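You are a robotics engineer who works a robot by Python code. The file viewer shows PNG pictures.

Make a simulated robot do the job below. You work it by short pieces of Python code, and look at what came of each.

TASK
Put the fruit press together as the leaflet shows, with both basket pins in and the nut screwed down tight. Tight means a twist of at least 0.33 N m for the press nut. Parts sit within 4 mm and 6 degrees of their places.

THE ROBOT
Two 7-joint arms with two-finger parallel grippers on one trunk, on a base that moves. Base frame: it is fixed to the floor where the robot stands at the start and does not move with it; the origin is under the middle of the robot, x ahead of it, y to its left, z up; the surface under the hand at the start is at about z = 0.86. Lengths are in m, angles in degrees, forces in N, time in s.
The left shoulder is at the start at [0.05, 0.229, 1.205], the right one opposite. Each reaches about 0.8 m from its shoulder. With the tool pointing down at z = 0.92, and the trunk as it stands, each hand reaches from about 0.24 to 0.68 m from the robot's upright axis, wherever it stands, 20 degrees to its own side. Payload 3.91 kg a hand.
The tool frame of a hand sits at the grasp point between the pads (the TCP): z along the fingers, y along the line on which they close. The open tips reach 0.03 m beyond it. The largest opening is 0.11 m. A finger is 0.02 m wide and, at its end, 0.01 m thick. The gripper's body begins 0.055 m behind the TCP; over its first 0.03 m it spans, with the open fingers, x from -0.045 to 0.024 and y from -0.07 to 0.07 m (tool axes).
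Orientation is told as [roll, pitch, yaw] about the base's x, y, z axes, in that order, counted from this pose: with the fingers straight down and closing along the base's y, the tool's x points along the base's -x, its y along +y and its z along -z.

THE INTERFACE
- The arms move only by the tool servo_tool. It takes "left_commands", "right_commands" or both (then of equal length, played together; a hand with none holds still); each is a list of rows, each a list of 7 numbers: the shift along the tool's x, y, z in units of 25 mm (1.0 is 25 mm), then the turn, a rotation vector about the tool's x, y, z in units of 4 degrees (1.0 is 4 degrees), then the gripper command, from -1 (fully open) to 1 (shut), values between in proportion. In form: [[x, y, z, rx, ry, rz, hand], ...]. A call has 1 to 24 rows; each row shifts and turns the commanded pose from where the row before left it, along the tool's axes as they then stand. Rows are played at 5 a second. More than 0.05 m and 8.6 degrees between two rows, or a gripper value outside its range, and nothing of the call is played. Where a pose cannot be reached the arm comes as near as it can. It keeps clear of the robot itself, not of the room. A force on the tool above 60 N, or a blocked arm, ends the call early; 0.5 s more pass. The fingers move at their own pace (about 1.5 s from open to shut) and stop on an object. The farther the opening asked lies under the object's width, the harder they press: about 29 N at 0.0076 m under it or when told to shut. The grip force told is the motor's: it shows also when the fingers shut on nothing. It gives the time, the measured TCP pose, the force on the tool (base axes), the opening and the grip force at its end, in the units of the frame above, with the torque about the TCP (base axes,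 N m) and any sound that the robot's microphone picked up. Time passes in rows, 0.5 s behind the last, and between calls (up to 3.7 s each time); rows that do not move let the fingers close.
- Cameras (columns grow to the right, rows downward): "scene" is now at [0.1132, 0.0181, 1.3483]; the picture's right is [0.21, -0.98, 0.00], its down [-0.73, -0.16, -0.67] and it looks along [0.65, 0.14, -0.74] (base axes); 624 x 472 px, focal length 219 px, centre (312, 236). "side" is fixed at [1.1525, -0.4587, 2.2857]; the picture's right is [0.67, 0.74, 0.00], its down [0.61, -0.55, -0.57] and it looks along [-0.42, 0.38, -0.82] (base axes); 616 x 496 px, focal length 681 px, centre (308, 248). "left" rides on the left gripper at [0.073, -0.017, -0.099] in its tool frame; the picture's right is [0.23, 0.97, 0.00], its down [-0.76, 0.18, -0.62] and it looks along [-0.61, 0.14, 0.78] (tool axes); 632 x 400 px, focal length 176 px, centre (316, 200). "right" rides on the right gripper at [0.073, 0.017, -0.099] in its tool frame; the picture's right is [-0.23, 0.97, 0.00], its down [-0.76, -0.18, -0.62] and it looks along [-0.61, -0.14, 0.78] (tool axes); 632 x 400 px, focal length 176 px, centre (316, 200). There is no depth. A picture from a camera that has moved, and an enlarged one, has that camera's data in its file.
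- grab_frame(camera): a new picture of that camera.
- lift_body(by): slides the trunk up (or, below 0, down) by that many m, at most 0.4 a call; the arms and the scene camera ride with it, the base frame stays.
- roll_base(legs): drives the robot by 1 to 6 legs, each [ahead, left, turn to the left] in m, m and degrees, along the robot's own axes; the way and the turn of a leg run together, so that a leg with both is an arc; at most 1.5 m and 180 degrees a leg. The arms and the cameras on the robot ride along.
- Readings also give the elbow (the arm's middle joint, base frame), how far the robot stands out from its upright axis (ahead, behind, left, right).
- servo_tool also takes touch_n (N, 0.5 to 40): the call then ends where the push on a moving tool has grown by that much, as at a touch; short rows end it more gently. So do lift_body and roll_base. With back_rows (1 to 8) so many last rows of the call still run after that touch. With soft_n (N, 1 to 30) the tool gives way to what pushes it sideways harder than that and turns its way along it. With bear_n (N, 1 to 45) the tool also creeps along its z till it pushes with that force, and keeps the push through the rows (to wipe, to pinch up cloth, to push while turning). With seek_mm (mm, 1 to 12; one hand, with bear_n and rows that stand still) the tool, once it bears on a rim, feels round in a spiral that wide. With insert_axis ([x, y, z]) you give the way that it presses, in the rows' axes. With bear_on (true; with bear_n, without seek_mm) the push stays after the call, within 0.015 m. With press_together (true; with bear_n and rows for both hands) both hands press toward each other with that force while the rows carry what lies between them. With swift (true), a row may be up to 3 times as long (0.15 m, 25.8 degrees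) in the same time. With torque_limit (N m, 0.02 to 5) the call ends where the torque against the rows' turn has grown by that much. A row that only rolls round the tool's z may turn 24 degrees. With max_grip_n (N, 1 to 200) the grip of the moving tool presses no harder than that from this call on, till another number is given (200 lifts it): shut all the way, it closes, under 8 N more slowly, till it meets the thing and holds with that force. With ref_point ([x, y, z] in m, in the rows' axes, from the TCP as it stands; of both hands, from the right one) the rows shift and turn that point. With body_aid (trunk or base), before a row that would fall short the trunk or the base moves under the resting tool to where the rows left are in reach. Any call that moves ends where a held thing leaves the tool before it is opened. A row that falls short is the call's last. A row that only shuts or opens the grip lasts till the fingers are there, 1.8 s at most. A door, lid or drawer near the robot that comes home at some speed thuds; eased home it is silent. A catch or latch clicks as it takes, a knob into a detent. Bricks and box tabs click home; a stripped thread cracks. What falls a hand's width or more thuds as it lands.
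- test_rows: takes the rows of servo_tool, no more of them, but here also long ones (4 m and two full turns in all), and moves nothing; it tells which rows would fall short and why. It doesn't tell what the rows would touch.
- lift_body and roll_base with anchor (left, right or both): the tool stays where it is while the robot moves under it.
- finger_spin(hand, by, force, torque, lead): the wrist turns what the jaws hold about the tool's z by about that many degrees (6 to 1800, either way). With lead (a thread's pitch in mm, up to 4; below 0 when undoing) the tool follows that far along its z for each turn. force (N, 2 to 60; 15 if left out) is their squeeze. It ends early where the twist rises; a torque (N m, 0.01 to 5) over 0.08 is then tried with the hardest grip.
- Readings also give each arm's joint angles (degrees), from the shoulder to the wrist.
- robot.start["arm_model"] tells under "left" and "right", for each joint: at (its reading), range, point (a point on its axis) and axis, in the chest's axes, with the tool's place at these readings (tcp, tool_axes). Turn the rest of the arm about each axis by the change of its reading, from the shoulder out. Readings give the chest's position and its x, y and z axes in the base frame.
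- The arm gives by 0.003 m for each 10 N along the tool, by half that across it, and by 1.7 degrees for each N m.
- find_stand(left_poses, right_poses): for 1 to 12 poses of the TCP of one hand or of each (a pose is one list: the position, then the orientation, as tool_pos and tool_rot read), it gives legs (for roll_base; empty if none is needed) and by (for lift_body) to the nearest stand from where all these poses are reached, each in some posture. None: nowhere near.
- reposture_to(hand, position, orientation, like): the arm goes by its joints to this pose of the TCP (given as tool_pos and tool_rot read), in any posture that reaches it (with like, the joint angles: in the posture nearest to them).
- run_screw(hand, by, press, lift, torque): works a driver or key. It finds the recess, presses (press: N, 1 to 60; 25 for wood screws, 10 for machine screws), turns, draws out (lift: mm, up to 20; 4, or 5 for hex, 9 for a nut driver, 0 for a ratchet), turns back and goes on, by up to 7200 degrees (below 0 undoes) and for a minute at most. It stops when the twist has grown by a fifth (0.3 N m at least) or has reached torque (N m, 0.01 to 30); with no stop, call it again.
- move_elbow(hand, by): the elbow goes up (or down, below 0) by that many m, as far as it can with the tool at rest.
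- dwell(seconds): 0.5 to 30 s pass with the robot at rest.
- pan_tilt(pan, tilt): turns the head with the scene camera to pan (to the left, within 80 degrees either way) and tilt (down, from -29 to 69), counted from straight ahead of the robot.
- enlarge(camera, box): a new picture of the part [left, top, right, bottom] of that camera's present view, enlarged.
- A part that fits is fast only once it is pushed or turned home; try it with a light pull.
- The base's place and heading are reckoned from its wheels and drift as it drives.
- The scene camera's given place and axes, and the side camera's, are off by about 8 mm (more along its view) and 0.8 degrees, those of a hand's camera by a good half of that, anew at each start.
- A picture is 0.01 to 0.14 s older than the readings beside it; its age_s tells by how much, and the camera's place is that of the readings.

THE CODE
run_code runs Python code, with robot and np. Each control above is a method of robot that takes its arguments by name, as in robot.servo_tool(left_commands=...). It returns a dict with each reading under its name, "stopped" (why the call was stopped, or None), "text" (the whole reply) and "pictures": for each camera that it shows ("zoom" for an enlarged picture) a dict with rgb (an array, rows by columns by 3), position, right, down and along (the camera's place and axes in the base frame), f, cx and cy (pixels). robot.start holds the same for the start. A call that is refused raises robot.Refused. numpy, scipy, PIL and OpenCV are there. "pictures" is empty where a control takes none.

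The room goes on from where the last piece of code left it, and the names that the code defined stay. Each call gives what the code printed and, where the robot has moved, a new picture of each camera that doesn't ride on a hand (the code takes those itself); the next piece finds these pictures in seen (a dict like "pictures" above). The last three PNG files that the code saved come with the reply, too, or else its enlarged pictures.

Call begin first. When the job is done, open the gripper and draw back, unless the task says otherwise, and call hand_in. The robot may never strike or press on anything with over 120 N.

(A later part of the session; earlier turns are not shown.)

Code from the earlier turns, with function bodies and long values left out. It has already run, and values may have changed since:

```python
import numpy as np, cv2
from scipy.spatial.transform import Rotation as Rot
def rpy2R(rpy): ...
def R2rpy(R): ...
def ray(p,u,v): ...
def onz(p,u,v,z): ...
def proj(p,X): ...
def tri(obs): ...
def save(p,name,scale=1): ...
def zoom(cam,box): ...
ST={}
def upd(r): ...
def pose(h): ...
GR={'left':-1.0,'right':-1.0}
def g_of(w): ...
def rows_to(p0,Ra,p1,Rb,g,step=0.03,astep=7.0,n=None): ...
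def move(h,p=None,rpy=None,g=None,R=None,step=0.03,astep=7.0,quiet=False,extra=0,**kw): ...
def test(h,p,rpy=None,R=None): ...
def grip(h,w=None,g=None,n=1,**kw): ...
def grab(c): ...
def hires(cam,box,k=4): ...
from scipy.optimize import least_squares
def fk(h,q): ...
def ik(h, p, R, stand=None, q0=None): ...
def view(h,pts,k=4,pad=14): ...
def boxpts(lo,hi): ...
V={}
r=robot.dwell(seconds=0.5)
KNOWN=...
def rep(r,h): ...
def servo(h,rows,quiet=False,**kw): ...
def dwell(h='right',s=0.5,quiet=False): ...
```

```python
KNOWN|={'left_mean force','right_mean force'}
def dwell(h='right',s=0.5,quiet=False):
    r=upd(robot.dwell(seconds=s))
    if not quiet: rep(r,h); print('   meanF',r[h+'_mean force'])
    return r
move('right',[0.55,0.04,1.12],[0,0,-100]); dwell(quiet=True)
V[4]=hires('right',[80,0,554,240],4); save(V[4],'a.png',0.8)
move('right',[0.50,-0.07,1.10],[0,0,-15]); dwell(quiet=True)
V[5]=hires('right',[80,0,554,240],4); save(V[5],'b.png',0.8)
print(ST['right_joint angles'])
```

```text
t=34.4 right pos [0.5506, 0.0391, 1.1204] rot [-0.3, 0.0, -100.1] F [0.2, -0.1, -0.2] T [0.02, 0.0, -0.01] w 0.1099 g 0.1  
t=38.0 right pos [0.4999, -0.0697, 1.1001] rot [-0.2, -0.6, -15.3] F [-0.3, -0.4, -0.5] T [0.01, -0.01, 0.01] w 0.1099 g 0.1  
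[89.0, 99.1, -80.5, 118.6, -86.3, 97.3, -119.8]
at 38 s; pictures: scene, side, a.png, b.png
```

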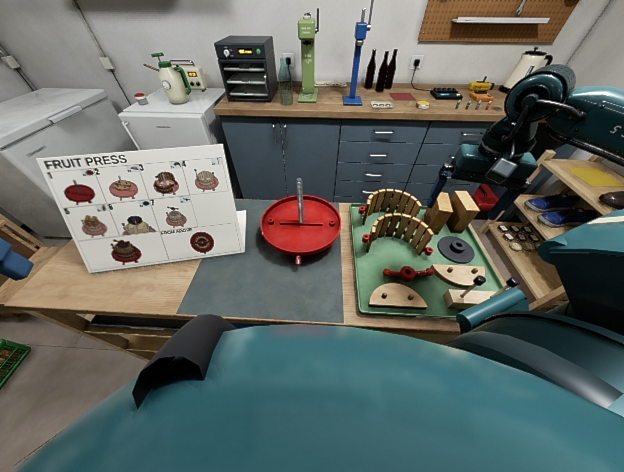

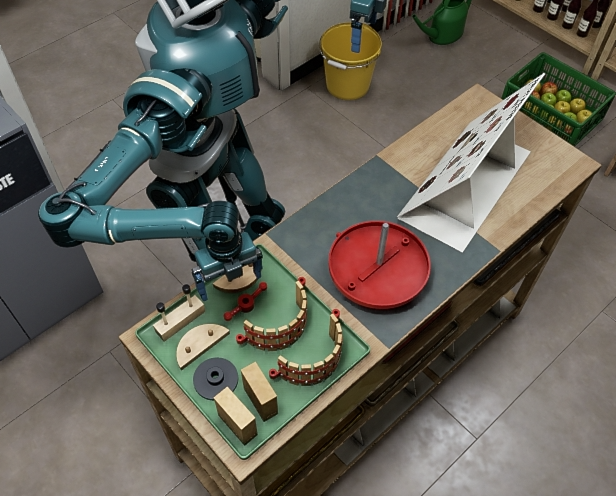

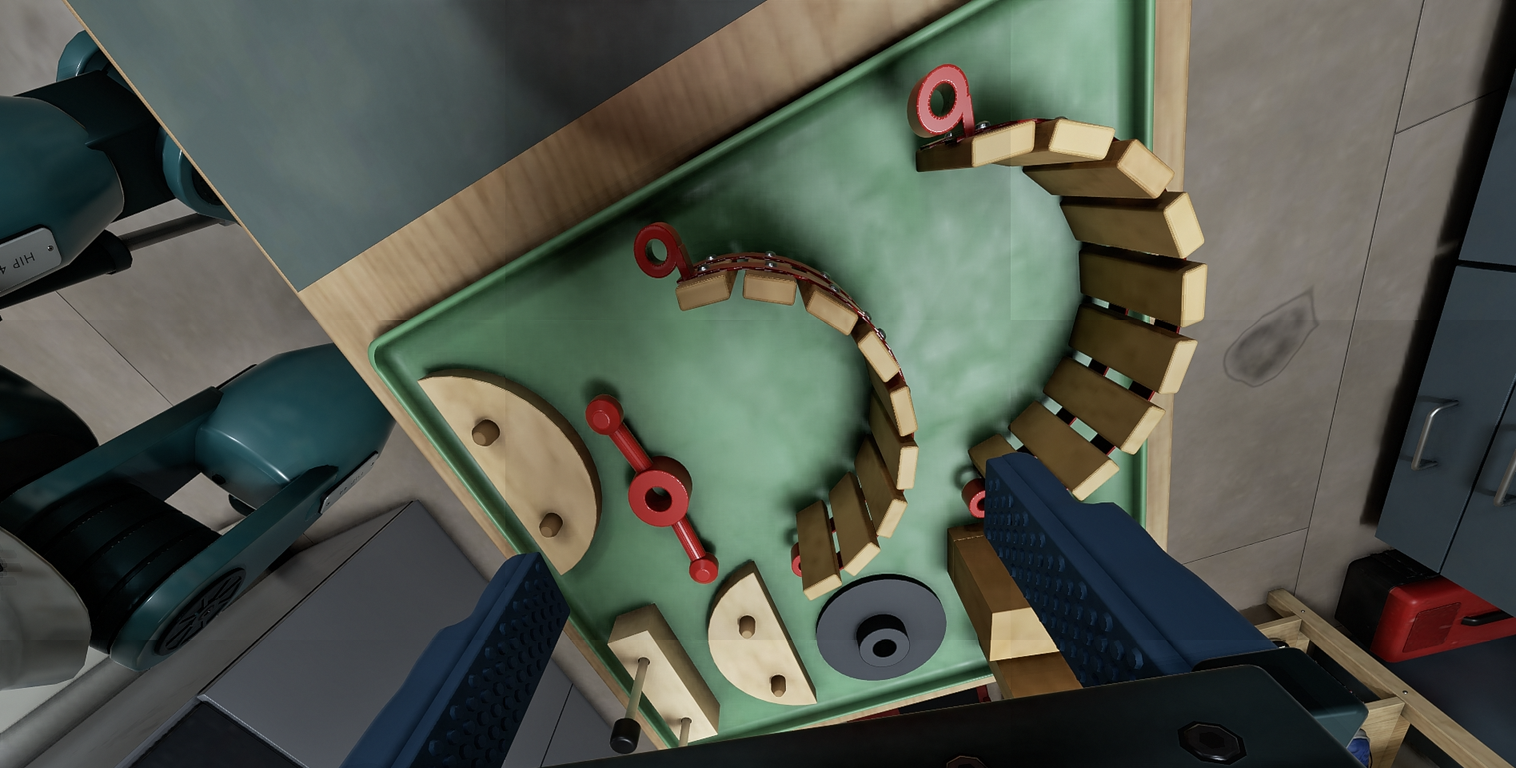

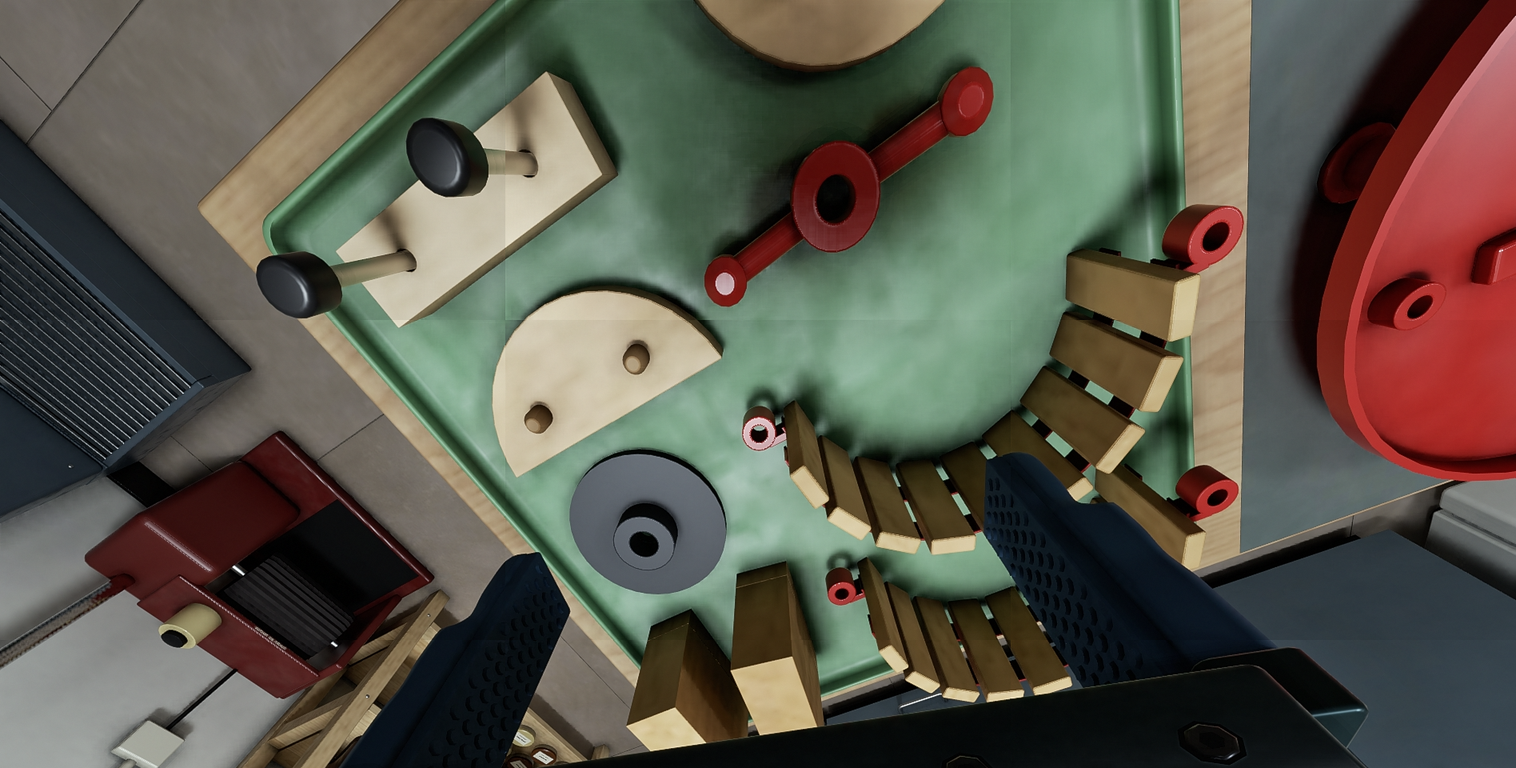

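```python
OBS={0:dict(sockR=(718,462),sockL=(1027,446),drain=(870,235),spin=(895,590),Ahi=(508,338),Bhi=(579,542),Alo=(217,333),Blo=(335,516),plate=(114,390),nut=(279,166),b2p=(193,251),matFR=(720,616)),
1:dict(sockR=(423,382),sockL=(592,603),drain=(666,399),spin=(523,655),Ahi=(416,88),Bhi=(233,281),matFR=(238,458),lfb=(555,695)),
2:dict(sockL=(588,241),drain=(459,462),spin=(636,557),Ahi=(573,695),Bhi=(722,673),matFR=(822,528)),
3:dict(sockL=(308,354),sockR=(649,331),drain=(509,515),spin=(400,437),Bhi=(853,241),Ahi=(803,482),plate=(1265,382),lfb=(67,132),b2p=(1043,480),b2m=(1249,481),matNR=(672,656)),
4:dict(Ahi=(657,250),Bhi=(942,100),nut=(659,498),plate=(884,648),b2p=(754,570),b2m=(816,704),matNR=(299,291)),
5:dict(nut=(834,198),plate=(644,544),Alo=(759,433),Blo=(842,593),Ahi=(1216,236),Bhi=(1217,497),sockR=(1420,308),b2p=(722,355),b2m=(518,477),matFR=(1240,552))}
OBS={i:{k:(np.array(v)+0.5)/0.8-0.5 for k,v in o.items()} for i,o in OBS.items()}
def camR(p): return np.stack([p['right'],p['down'],p['along']],1)
def adj(p,c,e=np.zeros(6)):
    # c: mount correction in the camera's axes (mm, deg); e: pose error about the TCP, base axes
    q=dict(p); Rc=camR(p); pos=np.array(p['position'])+Rc@c[:3]/1000; Rc=Rc@Rot.from_rotvec(np.radians(c[3:6])).as_matrix()
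    if 'tool' in p and np.any(e):
        Re=Rot.from_rotvec(np.radians(e[3:])).as_matrix(); t=p['tool'][0]
        pos=t+Re@(pos-t)+e[:3]/1000; Rc=Re@Rc
    q['position']=pos;q['right'],q['down'],q['along']=Rc.T
    if len(c)>6: q['f']=p['f']*(1+c[6]/100)
    return q
def BA(V,OBS,sig=1.5,fitf=False,verbose=True):
    ids=list(OBS); names=sorted({k for o in OBS.values() for k in o if sum(k in oo for oo in OBS.values())>1})
    X0=np.array([tri([(V[i],*OBS[i][n]) for i in ids if n in OBS[i]])[0] for n in names])
    def unpack(x): return x[:7],x[7:7+6*len(ids)].reshape(-1,6),x[7+6*len(ids):].reshape(-1,3)/1000
    def f(x):
        c,E,X=unpack(x); r=[c[:3]/4,c[3:6]/0.5,c[6:]/(1 if fitf else 1e-3),(E[:,:3]/0.35).ravel(),(E[:,3:]/0.15).ravel()]
        for j,i in enumerate(ids):
            q=adj(V[i],c,E[j]+1e-12); ns=[n for n in OBS[i] if n in names]
            r.append(((proj(q,X[[names.index(n) for n in ns]])-np.array([OBS[i][n] for n in ns]))/sig).ravel())
        return np.concatenate(r)
    s=least_squares(f,np.r_[np.zeros(7+6*len(ids)),X0.ravel()*1000],loss='soft_l1',f_scale=2)
    c,E,X=unpack(s.x); cov=np.linalg.inv(s.jac.T@s.jac); sd=np.sqrt(np.diag(cov))
    if verbose:
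        print('c',c,'sd',sd[:7]); print(E)
        for j,i in enumerate(ids):
            q=adj(V[i],c,E[j]); print(i,{n:np.round(proj(q,X[names.index(n)])-OBS[i][n],1).tolist() for n in OBS[i] if n in names})
        for k,n in enumerate(names): print(n,X[k],sd[7+6*len(ids)+3*k:][:3].round(1))
    return c,dict(zip(ids,E)),dict(zip(names,X))
cR,EE,PT=BA(V,OBS,fitf=True)
```

```text
c [-0.616   3.5847  3.4072 -0.4654  0.1466 -0.6286 -0.6759] sd [0.4893 2.9224 3.5872 0.1529 0.1141 0.1171 0.3926]
[[-0.2035 -0.2436 -0.3742 -0.03    0.0457 -0.0993]
 [ 0.1514  0.3151 -0.0101  0.0477 -0.072  -0.0534]
 [ 0.1253  0.0841  0.0392  0.0735 -0.0879  0.1083]
 [-0.0261 -0.1396  0.2208 -0.0083  0.1042 -0.1194]
 [-0.0286  0.0111  0.1178  0.0039  0.0158  0.0697]
 [-0.0212 -0.0149 -0.0258 -0.01    0.0297  0.1493]]
0 {'sockR': [-0.5, 0.5], 'sockL': [-0.5, 0.3], 'drain': [-0.1, -0.3], 'spin': [-0.8, -0.8], 'Ahi': [0.9, -1.4], 'Bhi': [-1.3, -2.1], 'Alo': [-0.0, 0.2], 'Blo': [-0.2, 1.2], 'plate': [-1.1, 1.5], 'nut': [0.7, -0.1], 'b2p': [2.8, -0.2], 'matFR': [-3.9, -2.6]}
1 {'sockR': [0.1, 2.6], 'sockL': [-0.1, -1.4], 'drain': [-0.3, 0.8], 'spin': [1.0, 0.9], 'Ahi': [0.0, 0.3], 'Bhi': [-0.0, 0.7], 'matFR': [0.1, -2.3], 'lfb': [-1.1, -1.0]}
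2 {'sockL': [-0.9, 0.4], 'drain': [-0.4, -0.1], 'spin': [1.2, -0.2], 'Ahi': [-0.2, -0.1], 'Bhi': [-2.4, 0.4], 'matFR': [34.8, -1.3]}
3 {'sockL': [-1.8, -0.5], 'sockR': [0.4, 1.0], 'drain': [0.9, -0.2], 'spin': [0.1, 0.2], 'Bhi': [0.9, -0.5], 'Ahi': [2.3, -1.5], 'plate': [-1.4, -0.8], 'lfb': [-0.6, 0.5], 'b2p': [-0.3, 6.8], 'b2m': [0.8, 0.5], 'matNR': [-0.2, 0.5]}
4 {'Ahi': [-0.7, 0.6], 'Bhi': [0.6, -1.1], 'nut': [0.0, 1.6], 'plate': [-0.2, 0.3], 'b2p': [-0.3, 1.3], 'b2m': [-0.1, -1.6], 'matNR': [0.3, -0.1]}
5 {'nut': [0.3, -0.1], 'plate': [-0.3, -0.2], 'Alo': [-0.1, -0.2], 'Blo': [-0.2, -1.1], 'Ahi': [0.6, 0.4], 'Bhi': [-0.4, -0.3], 'sockR': [-0.8, -0.4], 'b2p': [-0.7, 2.2], 'b2m': [-0.1, -0.3], 'matFR': [2.0, -0.4]}
Ahi [0.5313 0.1026 0.9463] [0.4 0.4 4.7]
Alo [ 0.5301 -0.0847  0.9039] [0.7 1.  4.9]
Bhi [0.6453 0.1021 0.9468] [0.5 0.4 4.7]
Blo [ 0.6443 -0.0846  0.9034] [1.2 1.1 5.1]
b2m [ 0.4922 -0.2222  0.8896] [0.9 1.9 5.1]
b2p [ 0.4929 -0.087   0.884 ] [0.7 1.  5. ]
drain [0.4989 0.2847 0.9079] [0.6 0.6 4.9]
lfb [0.7047 0.4912 0.8686] [1.3 3.7 6.9]
matFR [0.7618 0.1599 0.8686] [1.3 0.8 5. ]
matNR [0.3236 0.1626 0.858 ] [3.6 1.  6.7]
nut [ 0.4601 -0.0116  0.8909] [0.6 0.7 4.8]
plate [ 0.5599 -0.1802  0.8958] [0.9 1.4 5. ]
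sockL [0.6059 0.3805 0.9199] [0.7 0.7 4.9]
sockR [0.6083 0.1922 0.9219] [0.5 0.5 4.7]
spin [0.607  0.2864 1.0688] [0.4 0.4 4.7]
at 38 s; pictures: none, as the robot has not moved
```

```python
move('right',[0.46,0.15,1.10],[0,0,0],quiet=True)
move('right',[0.46,0.27,1.06],[0,-40,10]); dwell(quiet=True)
V[6]=hires('right',[80,0,554,240],4); save(V[6],'a.png',0.8)
move('right',[0.48,0.2,1.13],[0,0,30],quiet=True)
move('right',[0.59,0.13,1.10],R=Rot.from_euler('x',35,degrees=True).as_matrix()@rpy2R([0,0,10])); dwell(quiet=True)
V[7]=hires('right',[80,0,554,240],4); save(V[7],'b.png',0.8)
print(ST['right_joint angles'])
```

```text
t=43.0 right pos [0.4587, 0.2704, 1.0581] rot [0.1, -40.1, 9.7] F [-0.6, -0.7, 0.0] T [-0.02, -0.01, -0.02] w 0.1099 g 0.1  
t=48.4 right pos [0.5881, 0.1292, 1.0997] rot [34.4, -5.4, 8.2] F [0.2, 0.1, 0.2] T [0.0, 0.01, 0.02] w 0.1099 g 0.0  
[76.6, 74.8, -74.9, 100.7, -69.6, 66.6, -143.7]
at 49 s; pictures: scene, side, a.png, b.png
```

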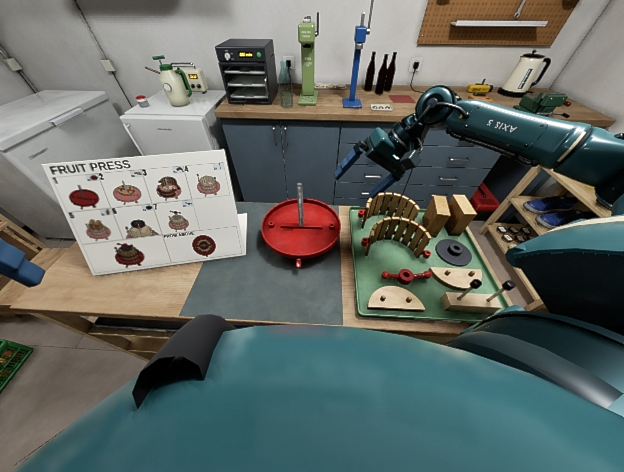

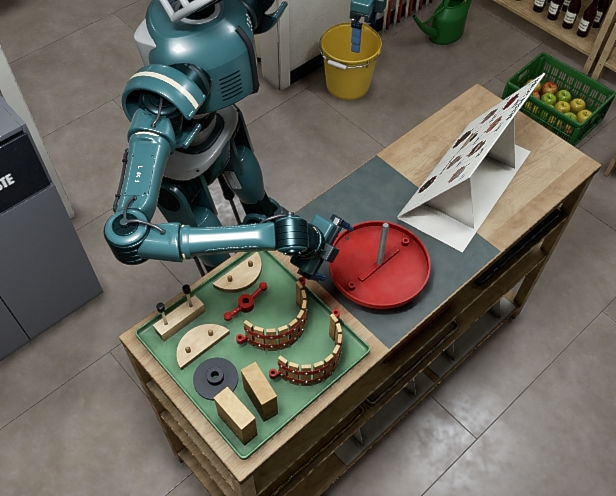

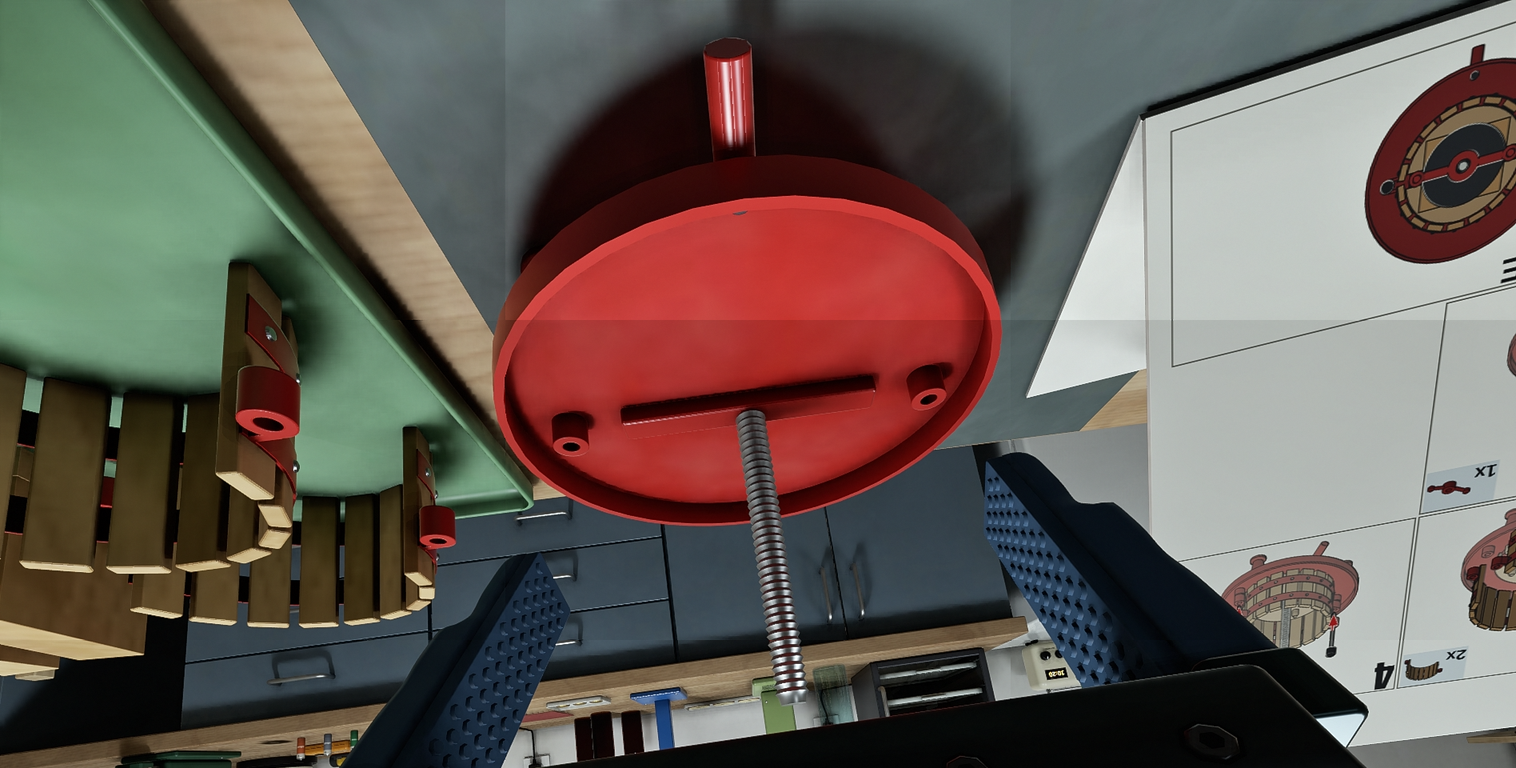

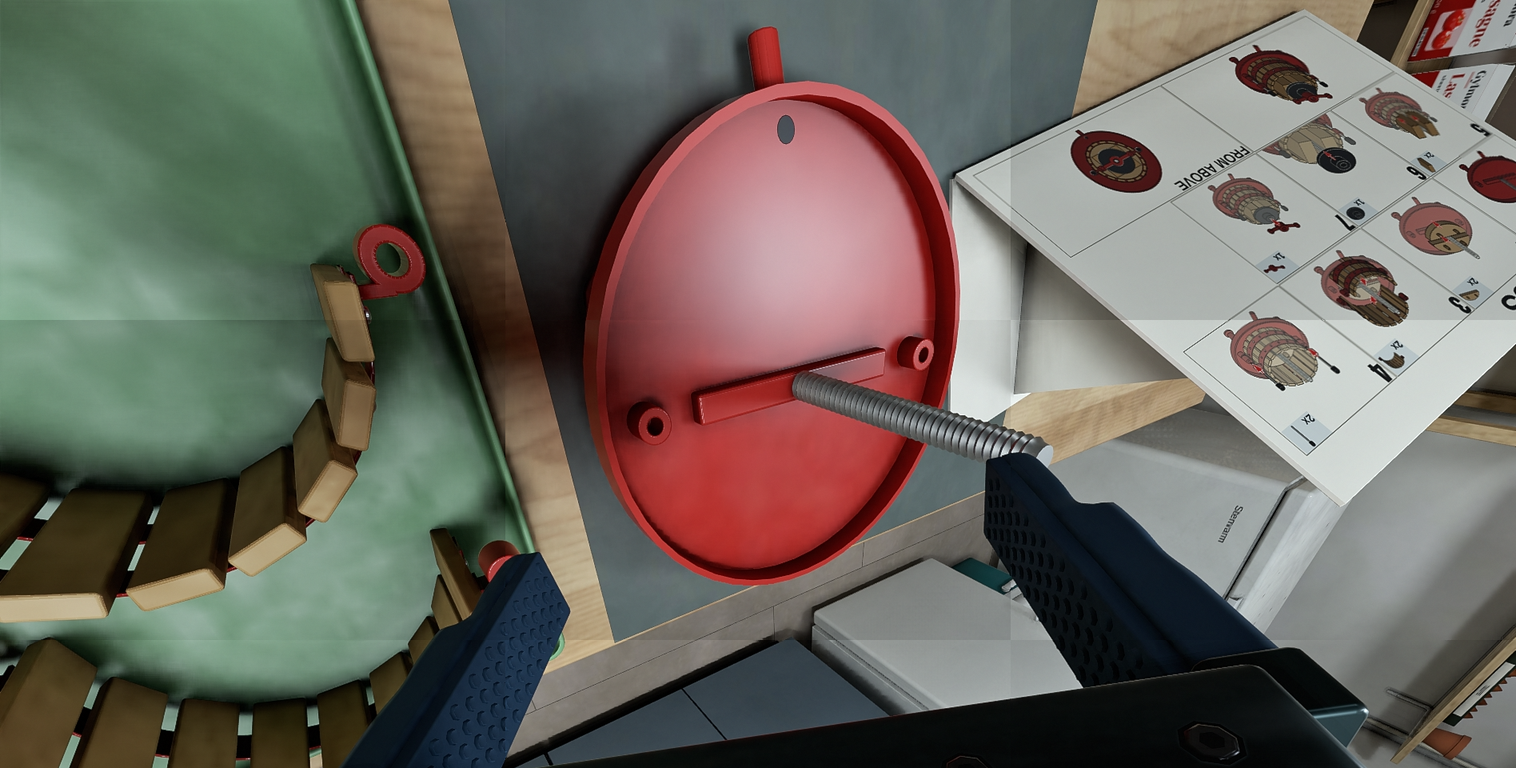

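```python
move('right',[0.48,0.10,1.13],[0,0,0],quiet=True)
def dsp(o,s=0.8): return {k:(np.array(v)+0.5)/s-0.5 for k,v in o.items()}
OBS[6]=dsp(dict(sockR=(571,447),sockL=(929,398),spin=(793,698),Ahi=(267,424),Bhi=(438,541),lfb=(1028,397)))
OBS[7]=dsp(dict(sockR=(654,426),sockL=(922,354),drain=(786,129),spin=(1045,455),Ahi=(392,260),matFR=(614,642)))
OBS[2].pop('matFR'); OBS[3].pop('b2p')
cR,EE,PT=BA(V,OBS,fitf=True,verbose=False); print(cR)
cR,EE,PT=BA(V,OBS,fitf=False)
```

```text
[-0.3174  2.8082  3.9729 -0.351   0.0866 -0.6854 -0.054 ]
c [-0.3211  2.8128  3.8786 -0.3466  0.0872 -0.6851 -0.    ] sd [0.4367 0.7784 0.7927 0.1129 0.1025 0.0956 0.001 ]
[[-0.373  -0.0998 -0.3901  0.028   0.0974 -0.093 ]
 [-0.0503  0.2801  0.0157  0.0864 -0.05    0.0223]
 [ 0.0604  0.1943 -0.1589  0.0559 -0.0181  0.0441]
 [ 0.0113 -0.1217  0.3202 -0.0159  0.0426 -0.0022]
 [-0.0107  0.0126  0.09   -0.0103 -0.0248  0.0923]
 [-0.1278  0.0353 -0.0953 -0.0272  0.1011  0.0822]
 [ 0.0439 -0.2187  0.112  -0.0688 -0.0207 -0.168 ]
 [ 0.4882 -0.068   0.0839  0.1035 -0.0397 -0.0692]]
0 {'sockR': [-0.8, 0.4], 'sockL': [-0.1, 0.8], 'drain': [-0.3, 0.4], 'spin': [-0.4, -2.7], 'Ahi': [0.7, -1.6], 'Bhi': [-1.5, -1.9], 'Alo': [-0.0, 0.2], 'Blo': [-0.2, 1.1], 'plate': [-0.6, 1.2], 'nut': [0.7, 0.0], 'b2p': [1.1, -0.9], 'matFR': [0.3, -1.3]}
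1 {'sockR': [-0.3, 1.6], 'sockL': [0.1, -0.7], 'drain': [-0.1, 0.9], 'spin': [1.7, -0.1], 'Ahi': [0.5, 0.2], 'Bhi': [-0.2, 0.1], 'matFR': [-0.7, -0.4], 'lfb': [0.1, -0.5]}
2 {'sockL': [-0.4, 0.4], 'drain': [0.3, -0.4], 'spin': [0.1, -1.9], 'Ahi': [0.7, 0.1], 'Bhi': [-0.3, 0.1]}
3 {'sockL': [-1.9, -0.3], 'sockR': [0.7, 0.6], 'drain': [0.5, 0.0], 'spin': [0.0, 0.5], 'Bhi': [0.6, -0.5], 'Ahi': [2.5, -0.9], 'plate': [-1.1, -0.0], 'lfb': [-0.6, 0.3], 'b2m': [1.1, 0.8], 'matNR': [-0.5, 1.5]}
4 {'Ahi': [-0.8, 0.4], 'Bhi': [0.6, -0.9], 'nut': [-0.5, 1.5], 'plate': [0.6, 0.1], 'b2p': [-1.4, 1.8], 'b2m': [0.5, -1.9], 'matNR': [0.7, -0.2]}
5 {'nut': [0.1, 0.2], 'plate': [-0.5, -0.2], 'Alo': [-0.0, -0.2], 'Blo': [-0.2, -1.0], 'Ahi': [-0.0, 0.1], 'Bhi': [0.6, -0.4], 'sockR': [-0.4, -0.9], 'b2p': [0.3, 1.5], 'b2m': [-0.1, -0.7], 'matFR': [-0.2, 0.3]}
6 {'sockR': [-0.5, -1.0], 'sockL': [-1.0, -0.6], 'spin': [-0.1, 5.6], 'Ahi': [0.8, 0.3], 'Bhi': [-0.6, -0.7], 'lfb': [-0.7, -0.2]}
7 {'sockR': [1.1, 0.9], 'sockL': [0.4, -0.6], 'drain': [-0.1, -0.8], 'spin': [-1.3, 3.9], 'Ahi': [-0.2, 0.1], 'matFR': [1.1, 0.1]}
Ahi [0.5312 0.1025 0.9435] [0.4 0.4 0.9]
Alo [ 0.5301 -0.0851  0.9008] [0.7 0.9 1.7]
Bhi [0.6457 0.1021 0.9437] [0.4 0.4 1.1]
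Blo [ 0.645  -0.0853  0.8992] [1.2 1.1 1.8]
b2m [ 0.4922 -0.2237  0.8847] [0.9 1.8 2.2]
b2p [ 0.4925 -0.0867  0.8825] [0.7 0.9 1.8]
drain [0.4989 0.2848 0.9058] [0.5 0.5 1.3]
lfb [0.7048 0.4941 0.8634] [1.  1.3 1.7]
matFR [0.7676 0.1614 0.8588] [1.4 0.7 1.9]
matNR [0.3223 0.1625 0.8536] [3.6 0.9 4.7]
nut [ 0.4599 -0.0118  0.8883] [0.6 0.6 1.5]
plate [ 0.5601 -0.1812  0.8919] [0.8 1.4 1.8]
sockL [0.6056 0.3805 0.9183] [0.5 0.6 1.1]
sockR [0.6084 0.1922 0.9187] [0.4 0.4 1. ]
spin [0.6065 0.2868 1.0661] [0.4 0.4 1. ]
at 51 s; pictures: scene, side
```

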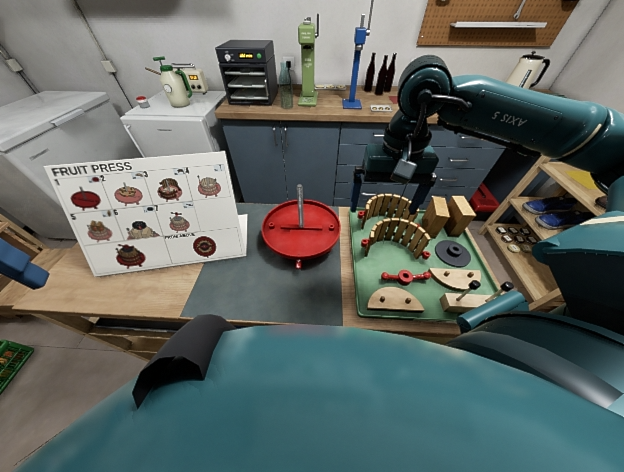

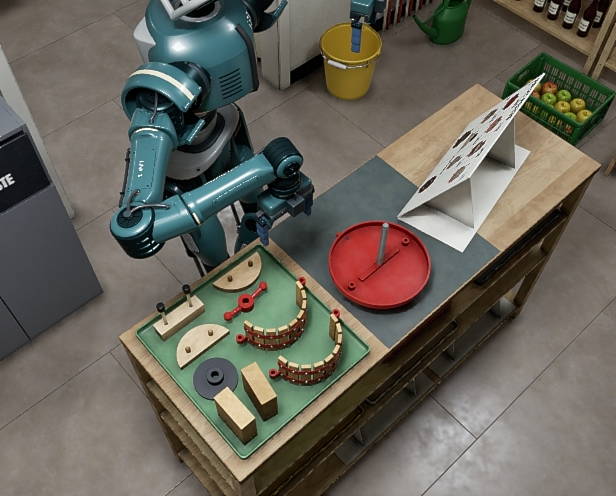

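```python
CAL={'right':cR}
def cal(p,cam=None):
    cam=cam or p.get('cam','right'); return adj(p,CAL[cam]) if cam in CAL else p
def shot(h='right',pts=None,k=4,pad=10,box=None):
    if box is None:
        p=cal(grab(h),h); uv=proj(p,np.array(pts)); box=[uv[:,0].min()-pad,uv[:,1].min()-pad,uv[:,0].max()+pad,uv[:,1].max()+pad]
    return cal(hires(h,box,k),h)
def ortho(p,c,z,hx,hy=None,res=0.00025,grid=0.01,marks=(),circles=(),gain=1.0):
    hy=hy or hx; nx=int(2*hx/res); ny=int(2*hy/res)
    xs=c[0]+hx-(np.arange(nx))*res; ys=c[1]+hy-(np.arange(ny))*res
    X=np.stack(list(np.meshgrid(xs,ys,indexing='ij'))+[np.full((nx,ny),z)],-1)
    uv=proj(p,X).astype(np.float32); im=cv2.remap(np.asarray(p['rgb']),uv[...,0],uv[...,1],cv2.INTER_CUBIC)
    if gain!=1: im=(255*(im/255.)**(1/gain)).astype(np.uint8)
    im=np.ascontiguousarray(im)
    px=lambda x,y:(int(round((c[1]+hy-y)/res)),int(round((c[0]+hx-x)/res)))
    if grid:
        gx=np.arange(np.ceil((c[0]-hx)/grid),np.floor((c[0]+hx)/grid)+1)*grid; gy=np.arange(np.ceil((c[1]-hy)/grid),np.floor((c[1]+hy)/grid)+1)*grid
        for x in gx:
            cv2.putText(im,'%d'%round(x*1000),(0,px(x,0)[1]+4),0,0.38,(255,255,0),1)
            for y in gy: cv2.drawMarker(im,px(x,y),(255,255,0),cv2.MARKER_CROSS,5,1)
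        for y in gy: cv2.putText(im,'%d'%round(y*1000),(px(0,y)[0]-12,10),0,0.38,(255,255,0),1)
    for m in marks: cv2.drawMarker(im,px(m[0],m[1]),(0,255,255),cv2.MARKER_CROSS,11,1)
    for x,y,r in circles: cv2.circle(im,px(x,y),int(round(r/res)),(0,255,255),1,cv2.LINE_AA)
    return im
VC={i:adj(V[i],cR,EE[i]) for i in V}
move('right',[0.42,0.03,1.03],[0,0,0]); dwell(quiet=True)
VC[8]=shot('right',box=[158,0,474,200]); save(VC[8],'a.png')
save(ortho(VC[8],[0.40,0.03],0.881,0.06,0.1,res=0.0002),'b.png')
save(ortho(VC[3],[0.607,0.2865],0.915,0.13,0.13,res=0.00025),'c.png')
```

```text
t=52.1 right pos [0.4186, 0.0309, 1.0305] rot [0.0, 0.4, 0.2] F [0.3, -0.3, -0.1] T [0.01, 0.01, -0.03] w 0.1099 g 0.2
at 53 s; pictures: scene, side, a.png, b.png, c.png
```

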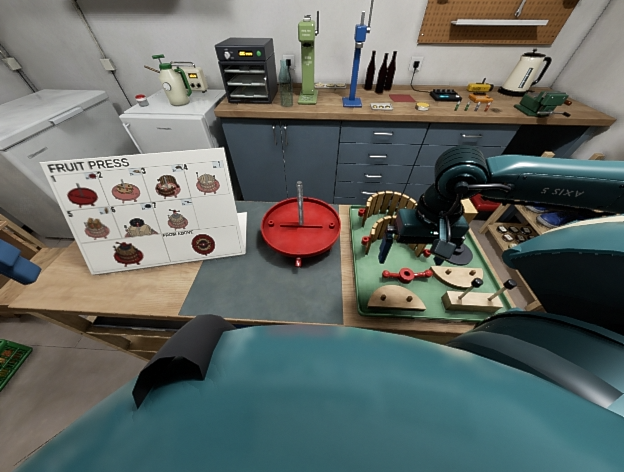

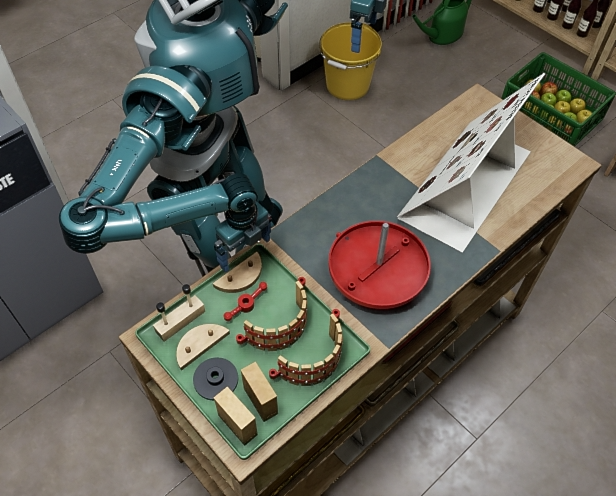

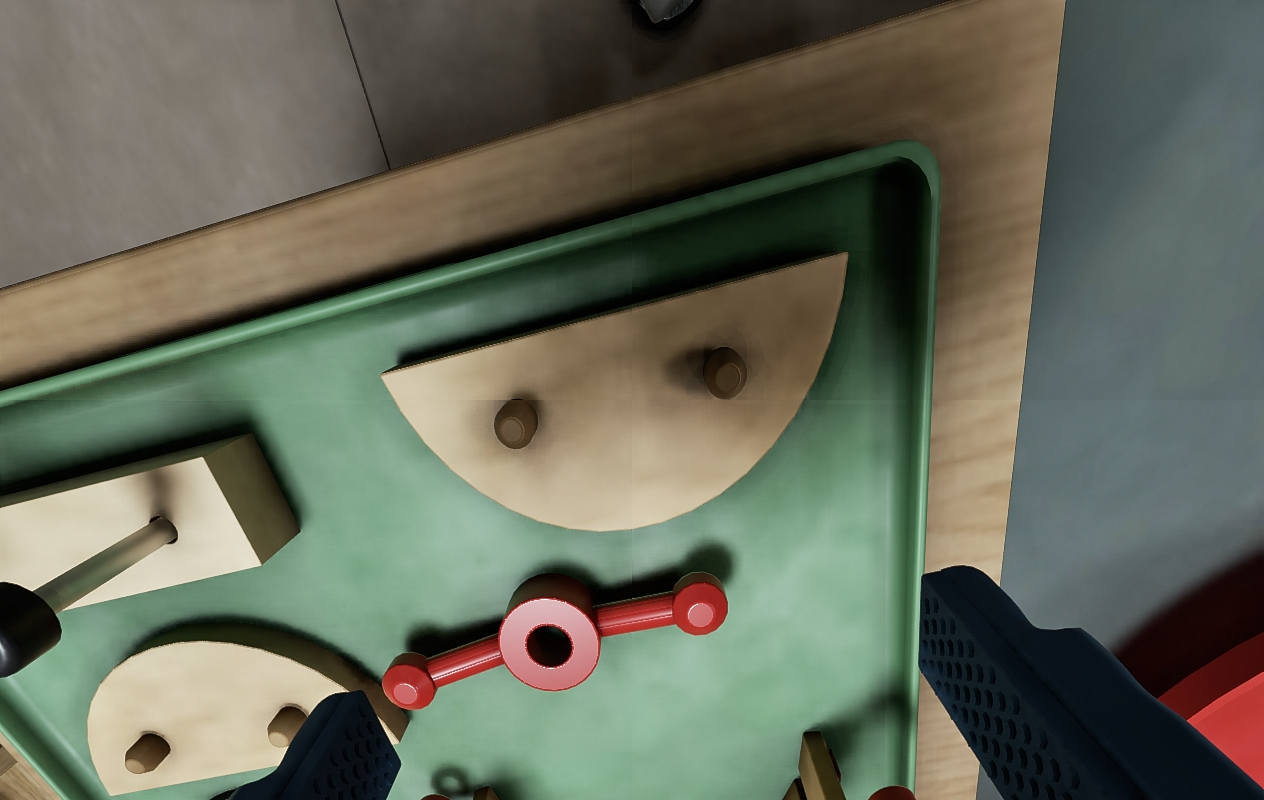

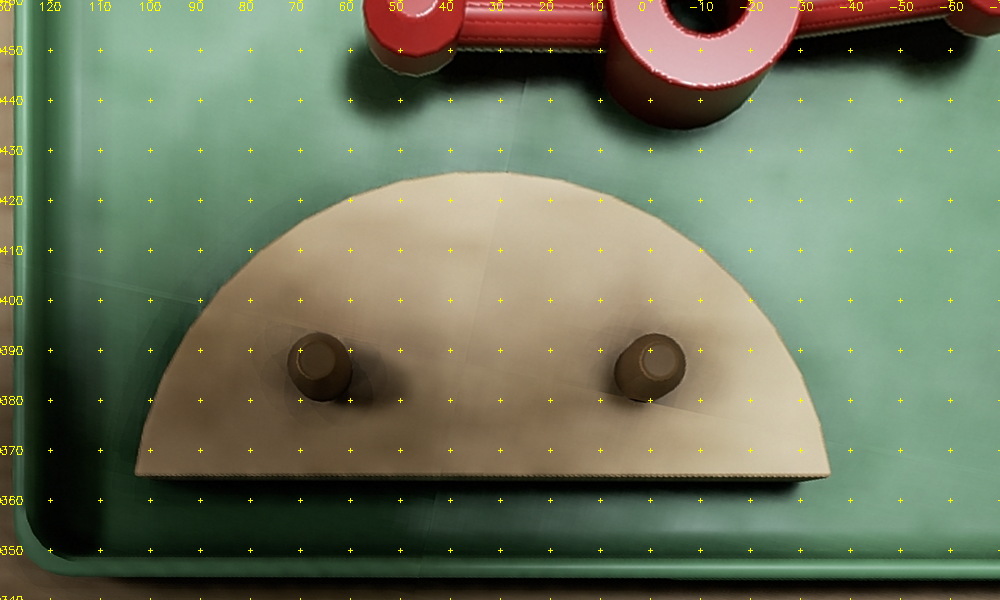

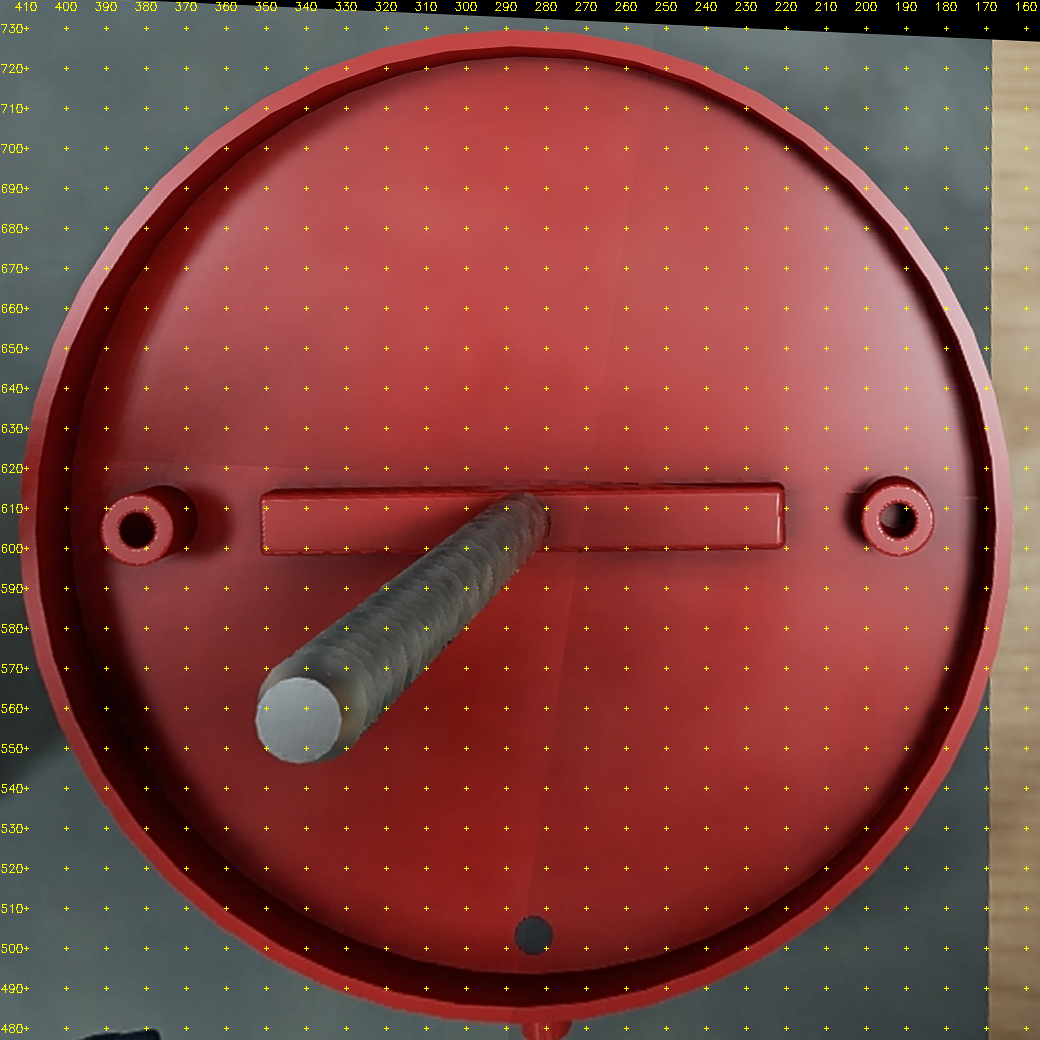

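```python
def T(*obs,s=0.8):
    return tri([(VC[i],*((np.array(uv)+0.5)/(1 if i>=8 else s)-0.5)) for i,uv in obs])
print('b1 corner+',T((8,(848,253)),(4,(418,379))))
print('b1 peg+',T((8,(729,376)),(4,(481,436)),(3,(802,627))))
print('b1 peg-',T((8,(512,428)),(4,(547,528))))
print('b2 peg+',T((4,(746,631)),(5,(634,363)),(3,(1098,521))))
print('b2 peg-',T((4,(779,690)),(5,(534,423)),(3,(1192,517)),(8,(137,759))))
print('rib near -y top',T((6,(622,424)),(0,(765,447)),(7,(700,397)),(3,(597,349))))
print('rib near +y top',T((6,(876,390)),(0,(978,435)),(7,(883,350)),(3,(362,364))))
print('basket A end stave top inner corner',T((5,(1177,283)),(4,(681,310)),(0,(455,352)),(6,(217,473))))
print('block1 corner',T((5,(731,669)),(0,(127,533)),(4,(992,660))))
print('pins',T((5,(438,156)),(4,(622,742))))
save(ortho(VC[5],[0.47,-0.155],0.882,0.05,0.09,res=0.0002),'a.png')
save(ortho(VC[4],[0.63,0.01],0.958,0.12,0.12,res=0.00025),'b.png')
save(ortho(VC[2],[0.607,0.2865],0.914,0.03,0.12,res=0.0002),'c.png')
```

```text
b1 corner+ (array([0.3658, 0.1024, 0.8799]), [1.1, 1.1])
b1 peg+ (array([0.3861, 0.0648, 0.8952]), [1.5, 1.2, 0.5])
b1 peg- (array([0.3856, 0.0005, 0.8932]), [0.5, 0.5])
b2 peg+ (array([ 0.4722, -0.1242,  0.8962]), [0.8, 0.5, 0.4])
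b2 peg- (array([ 0.4713, -0.1907,  0.8922]), [0.7, 1.0, 1.0, 1.8])
rib near -y top (array([0.6009, 0.2213, 0.9149]), [0.2, 0.9, 0.2, 0.7])
rib near +y top (array([0.5992, 0.3518, 0.9141]), [0.6, 0.6, 1.5, 1.5])
basket A end stave top inner corner (array([0.534 , 0.0818, 0.9591]), [0.4, 0.7, 0.2, 0.3])
block1 corner (array([ 0.6204, -0.1498,  0.9646]), [0.8, 0.2, 0.5])
pins (array([ 0.3899, -0.1178,  0.9794]), [0.4, 0.4])
at 53 s; pictures: a.png, b.png, c.png
```

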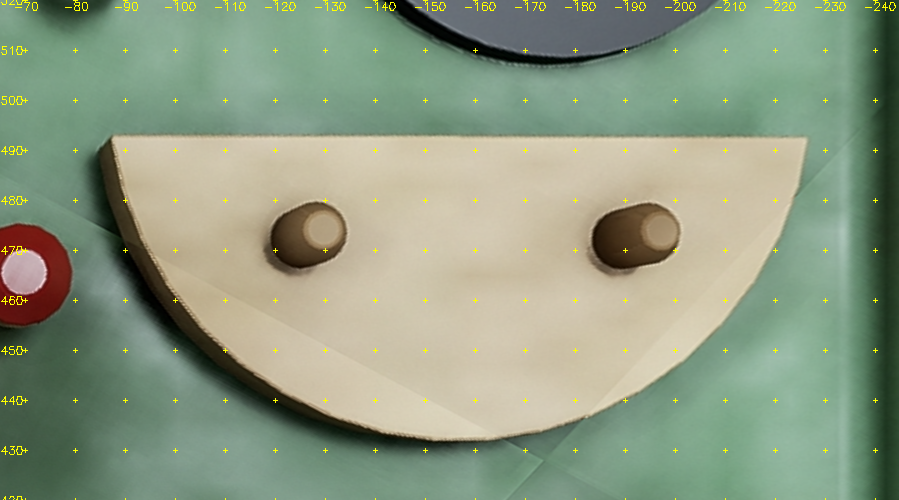

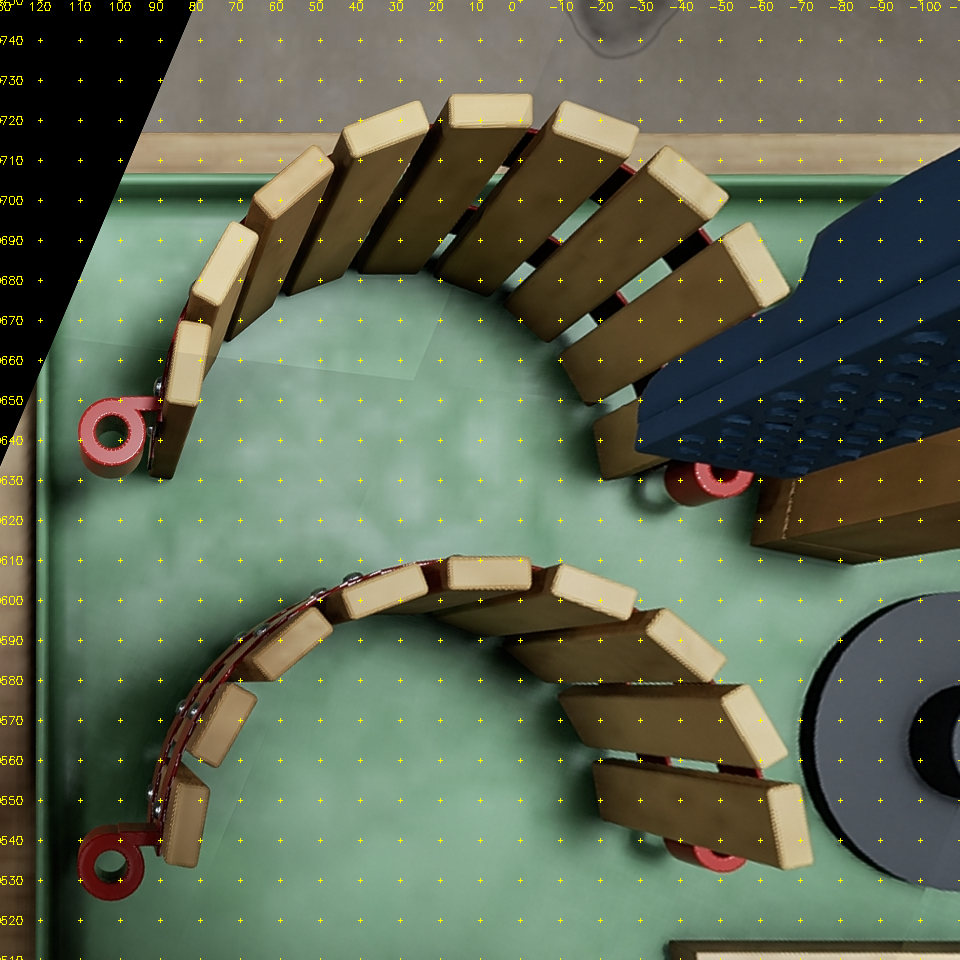

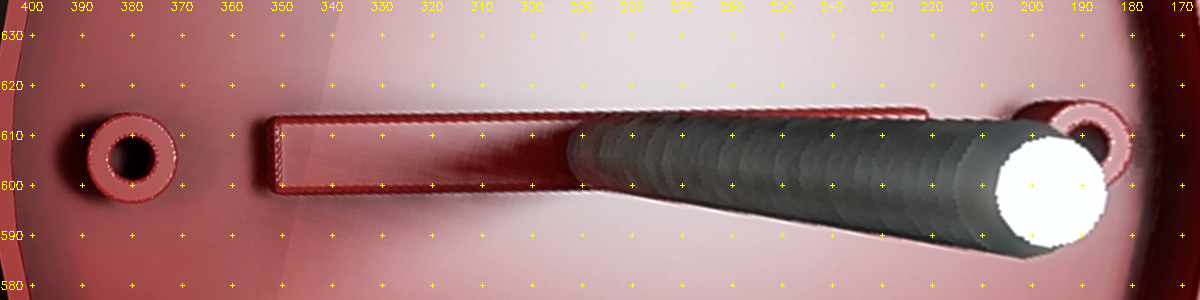

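```python
sc=grab('scene'); cp=np.array(sc['position']); print(cp)
tp=np.array([0.42,0.22,1.13])
# tool y along the view ray to the middle of the hand
yv=(tp+[0.04,0,0.08])-cp; yv/=np.linalg.norm(yv); zv=np.array([0,0,-1.]); zv-=yv*(zv@yv); zv/=np.linalg.norm(zv)
Rv=np.stack([np.cross(yv,zv),yv,zv],1); print(R2rpy(Rv))
move('right',[0.42,0.1,1.13],[0,0,-30],quiet=True)
print(test('right',tp,R=Rv))
```

```text
[0.1394 0.2316 1.3989]
[-30.4905   0.     -92.0722]
every row is in reach
at 54 s; pictures: scene, side
```

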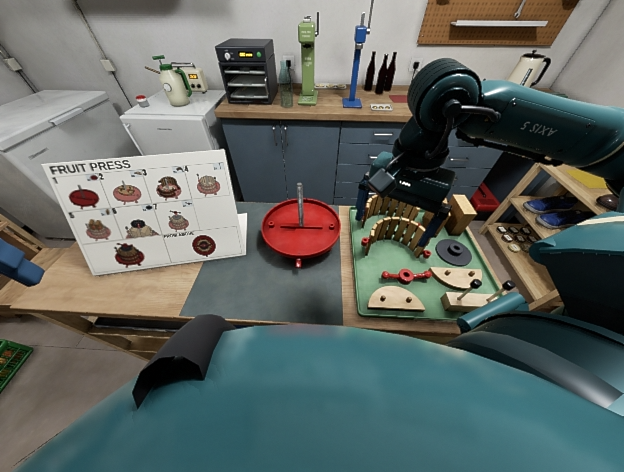

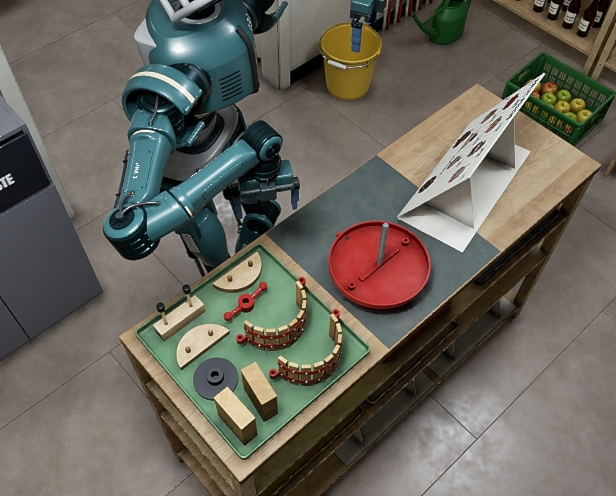

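```python
def toolview(p,h,axis,off,rng=(-0.11,0.11,-0.2,0.05),res=0.0003):
    t,R=pose(h); a=np.arange(rng[0],rng[1],res); b=np.arange(rng[2],rng[3],res)
    B,A=np.meshgrid(b,a,indexing='ij')
    Xl=np.stack([A,np.full_like(A,off),B],-1) if axis=='y' else np.stack([np.full_like(A,off),A,B],-1)
    uv=proj(p,Xl@R.T+t).astype(np.float32); im=cv2.remap(np.asarray(p['rgb']),uv[...,0],uv[...,1],cv2.INTER_CUBIC)
    im=np.ascontiguousarray((255*(im/255.)**0.6).astype(np.uint8))
    for x in np.arange(np.ceil(rng[0]*100),rng[1]*100):
        if x%2==0: cv2.putText(im,'%d'%(x*10),(int((x/100-rng[0])/res)-10,10),0,0.38,(255,255,0),1)
        for z in np.arange(np.ceil(rng[2]*100),rng[3]*100):
            cv2.drawMarker(im,(int((x/100-rng[0])/res),int((z/100-rng[2])/res)),(255,255,0),cv2.MARKER_CROSS,4,1)
    for z in np.arange(np.ceil(rng[2]*100),rng[3]*100): cv2.putText(im,'%d'%(z*10),(0,int((z/100-rng[2])/res)+4),0,0.38,(255,255,0),1)
    return im
move('right',tp,R=Rv,g=g_of(0.0)); dwell(s=1.0)
H=hires('scene',[208,60,416,296],4)
a=toolview(H,'right','y',0)
zv2=zv; xv2=yv.copy(); Rv2=np.stack([xv2,np.cross(zv2,xv2),zv2],1); print(R2rpy(Rv2),test('right',tp,R=Rv2))
move('right',tp,R=Rv2); dwell()
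H=hires('scene',[208,60,416,296],4)
b=toolview(H,'right','x',0)
save(np.hstack([a,b]),'a.png')
```

```text
t=56.6 right pos [0.4219, 0.2212, 1.1298] rot [-30.6, -0.2, -92.0] F [0.7, -0.3, 0.1] T [0.01, -0.01, -0.01] w 0.0001 g 22.4  
t=57.6 right pos [0.421, 0.2207, 1.129] rot [-30.5, 0.0, -91.7] F [0.5, 0.1, -0.4] T [-0.02, -0.02, -0.01] w 0.0001 g 22.7  
   meanF [-0.03, 0.22, -0.21]
[  0.     -30.4905 177.9278] every row is in reach
t=60.7 right pos [0.4201, 0.2208, 1.131] rot [-0.1, -30.3, 177.6] F [-0.3, 0.1, -0.5] T [0.0, -0.02, -0.01] w 0.0001 g 22.6  
t=61.2 right pos [0.42, 0.2208, 1.1315] rot [-0.2, -30.4, 177.7] F [-0.7, -0.5, 0.9] T [0.03, 0.01, 0.02] w 0.0001 g 22.9  
   meanF [-0.28, 0.11, 0.08]
at 61 s; pictures: scene, side, a.png
```

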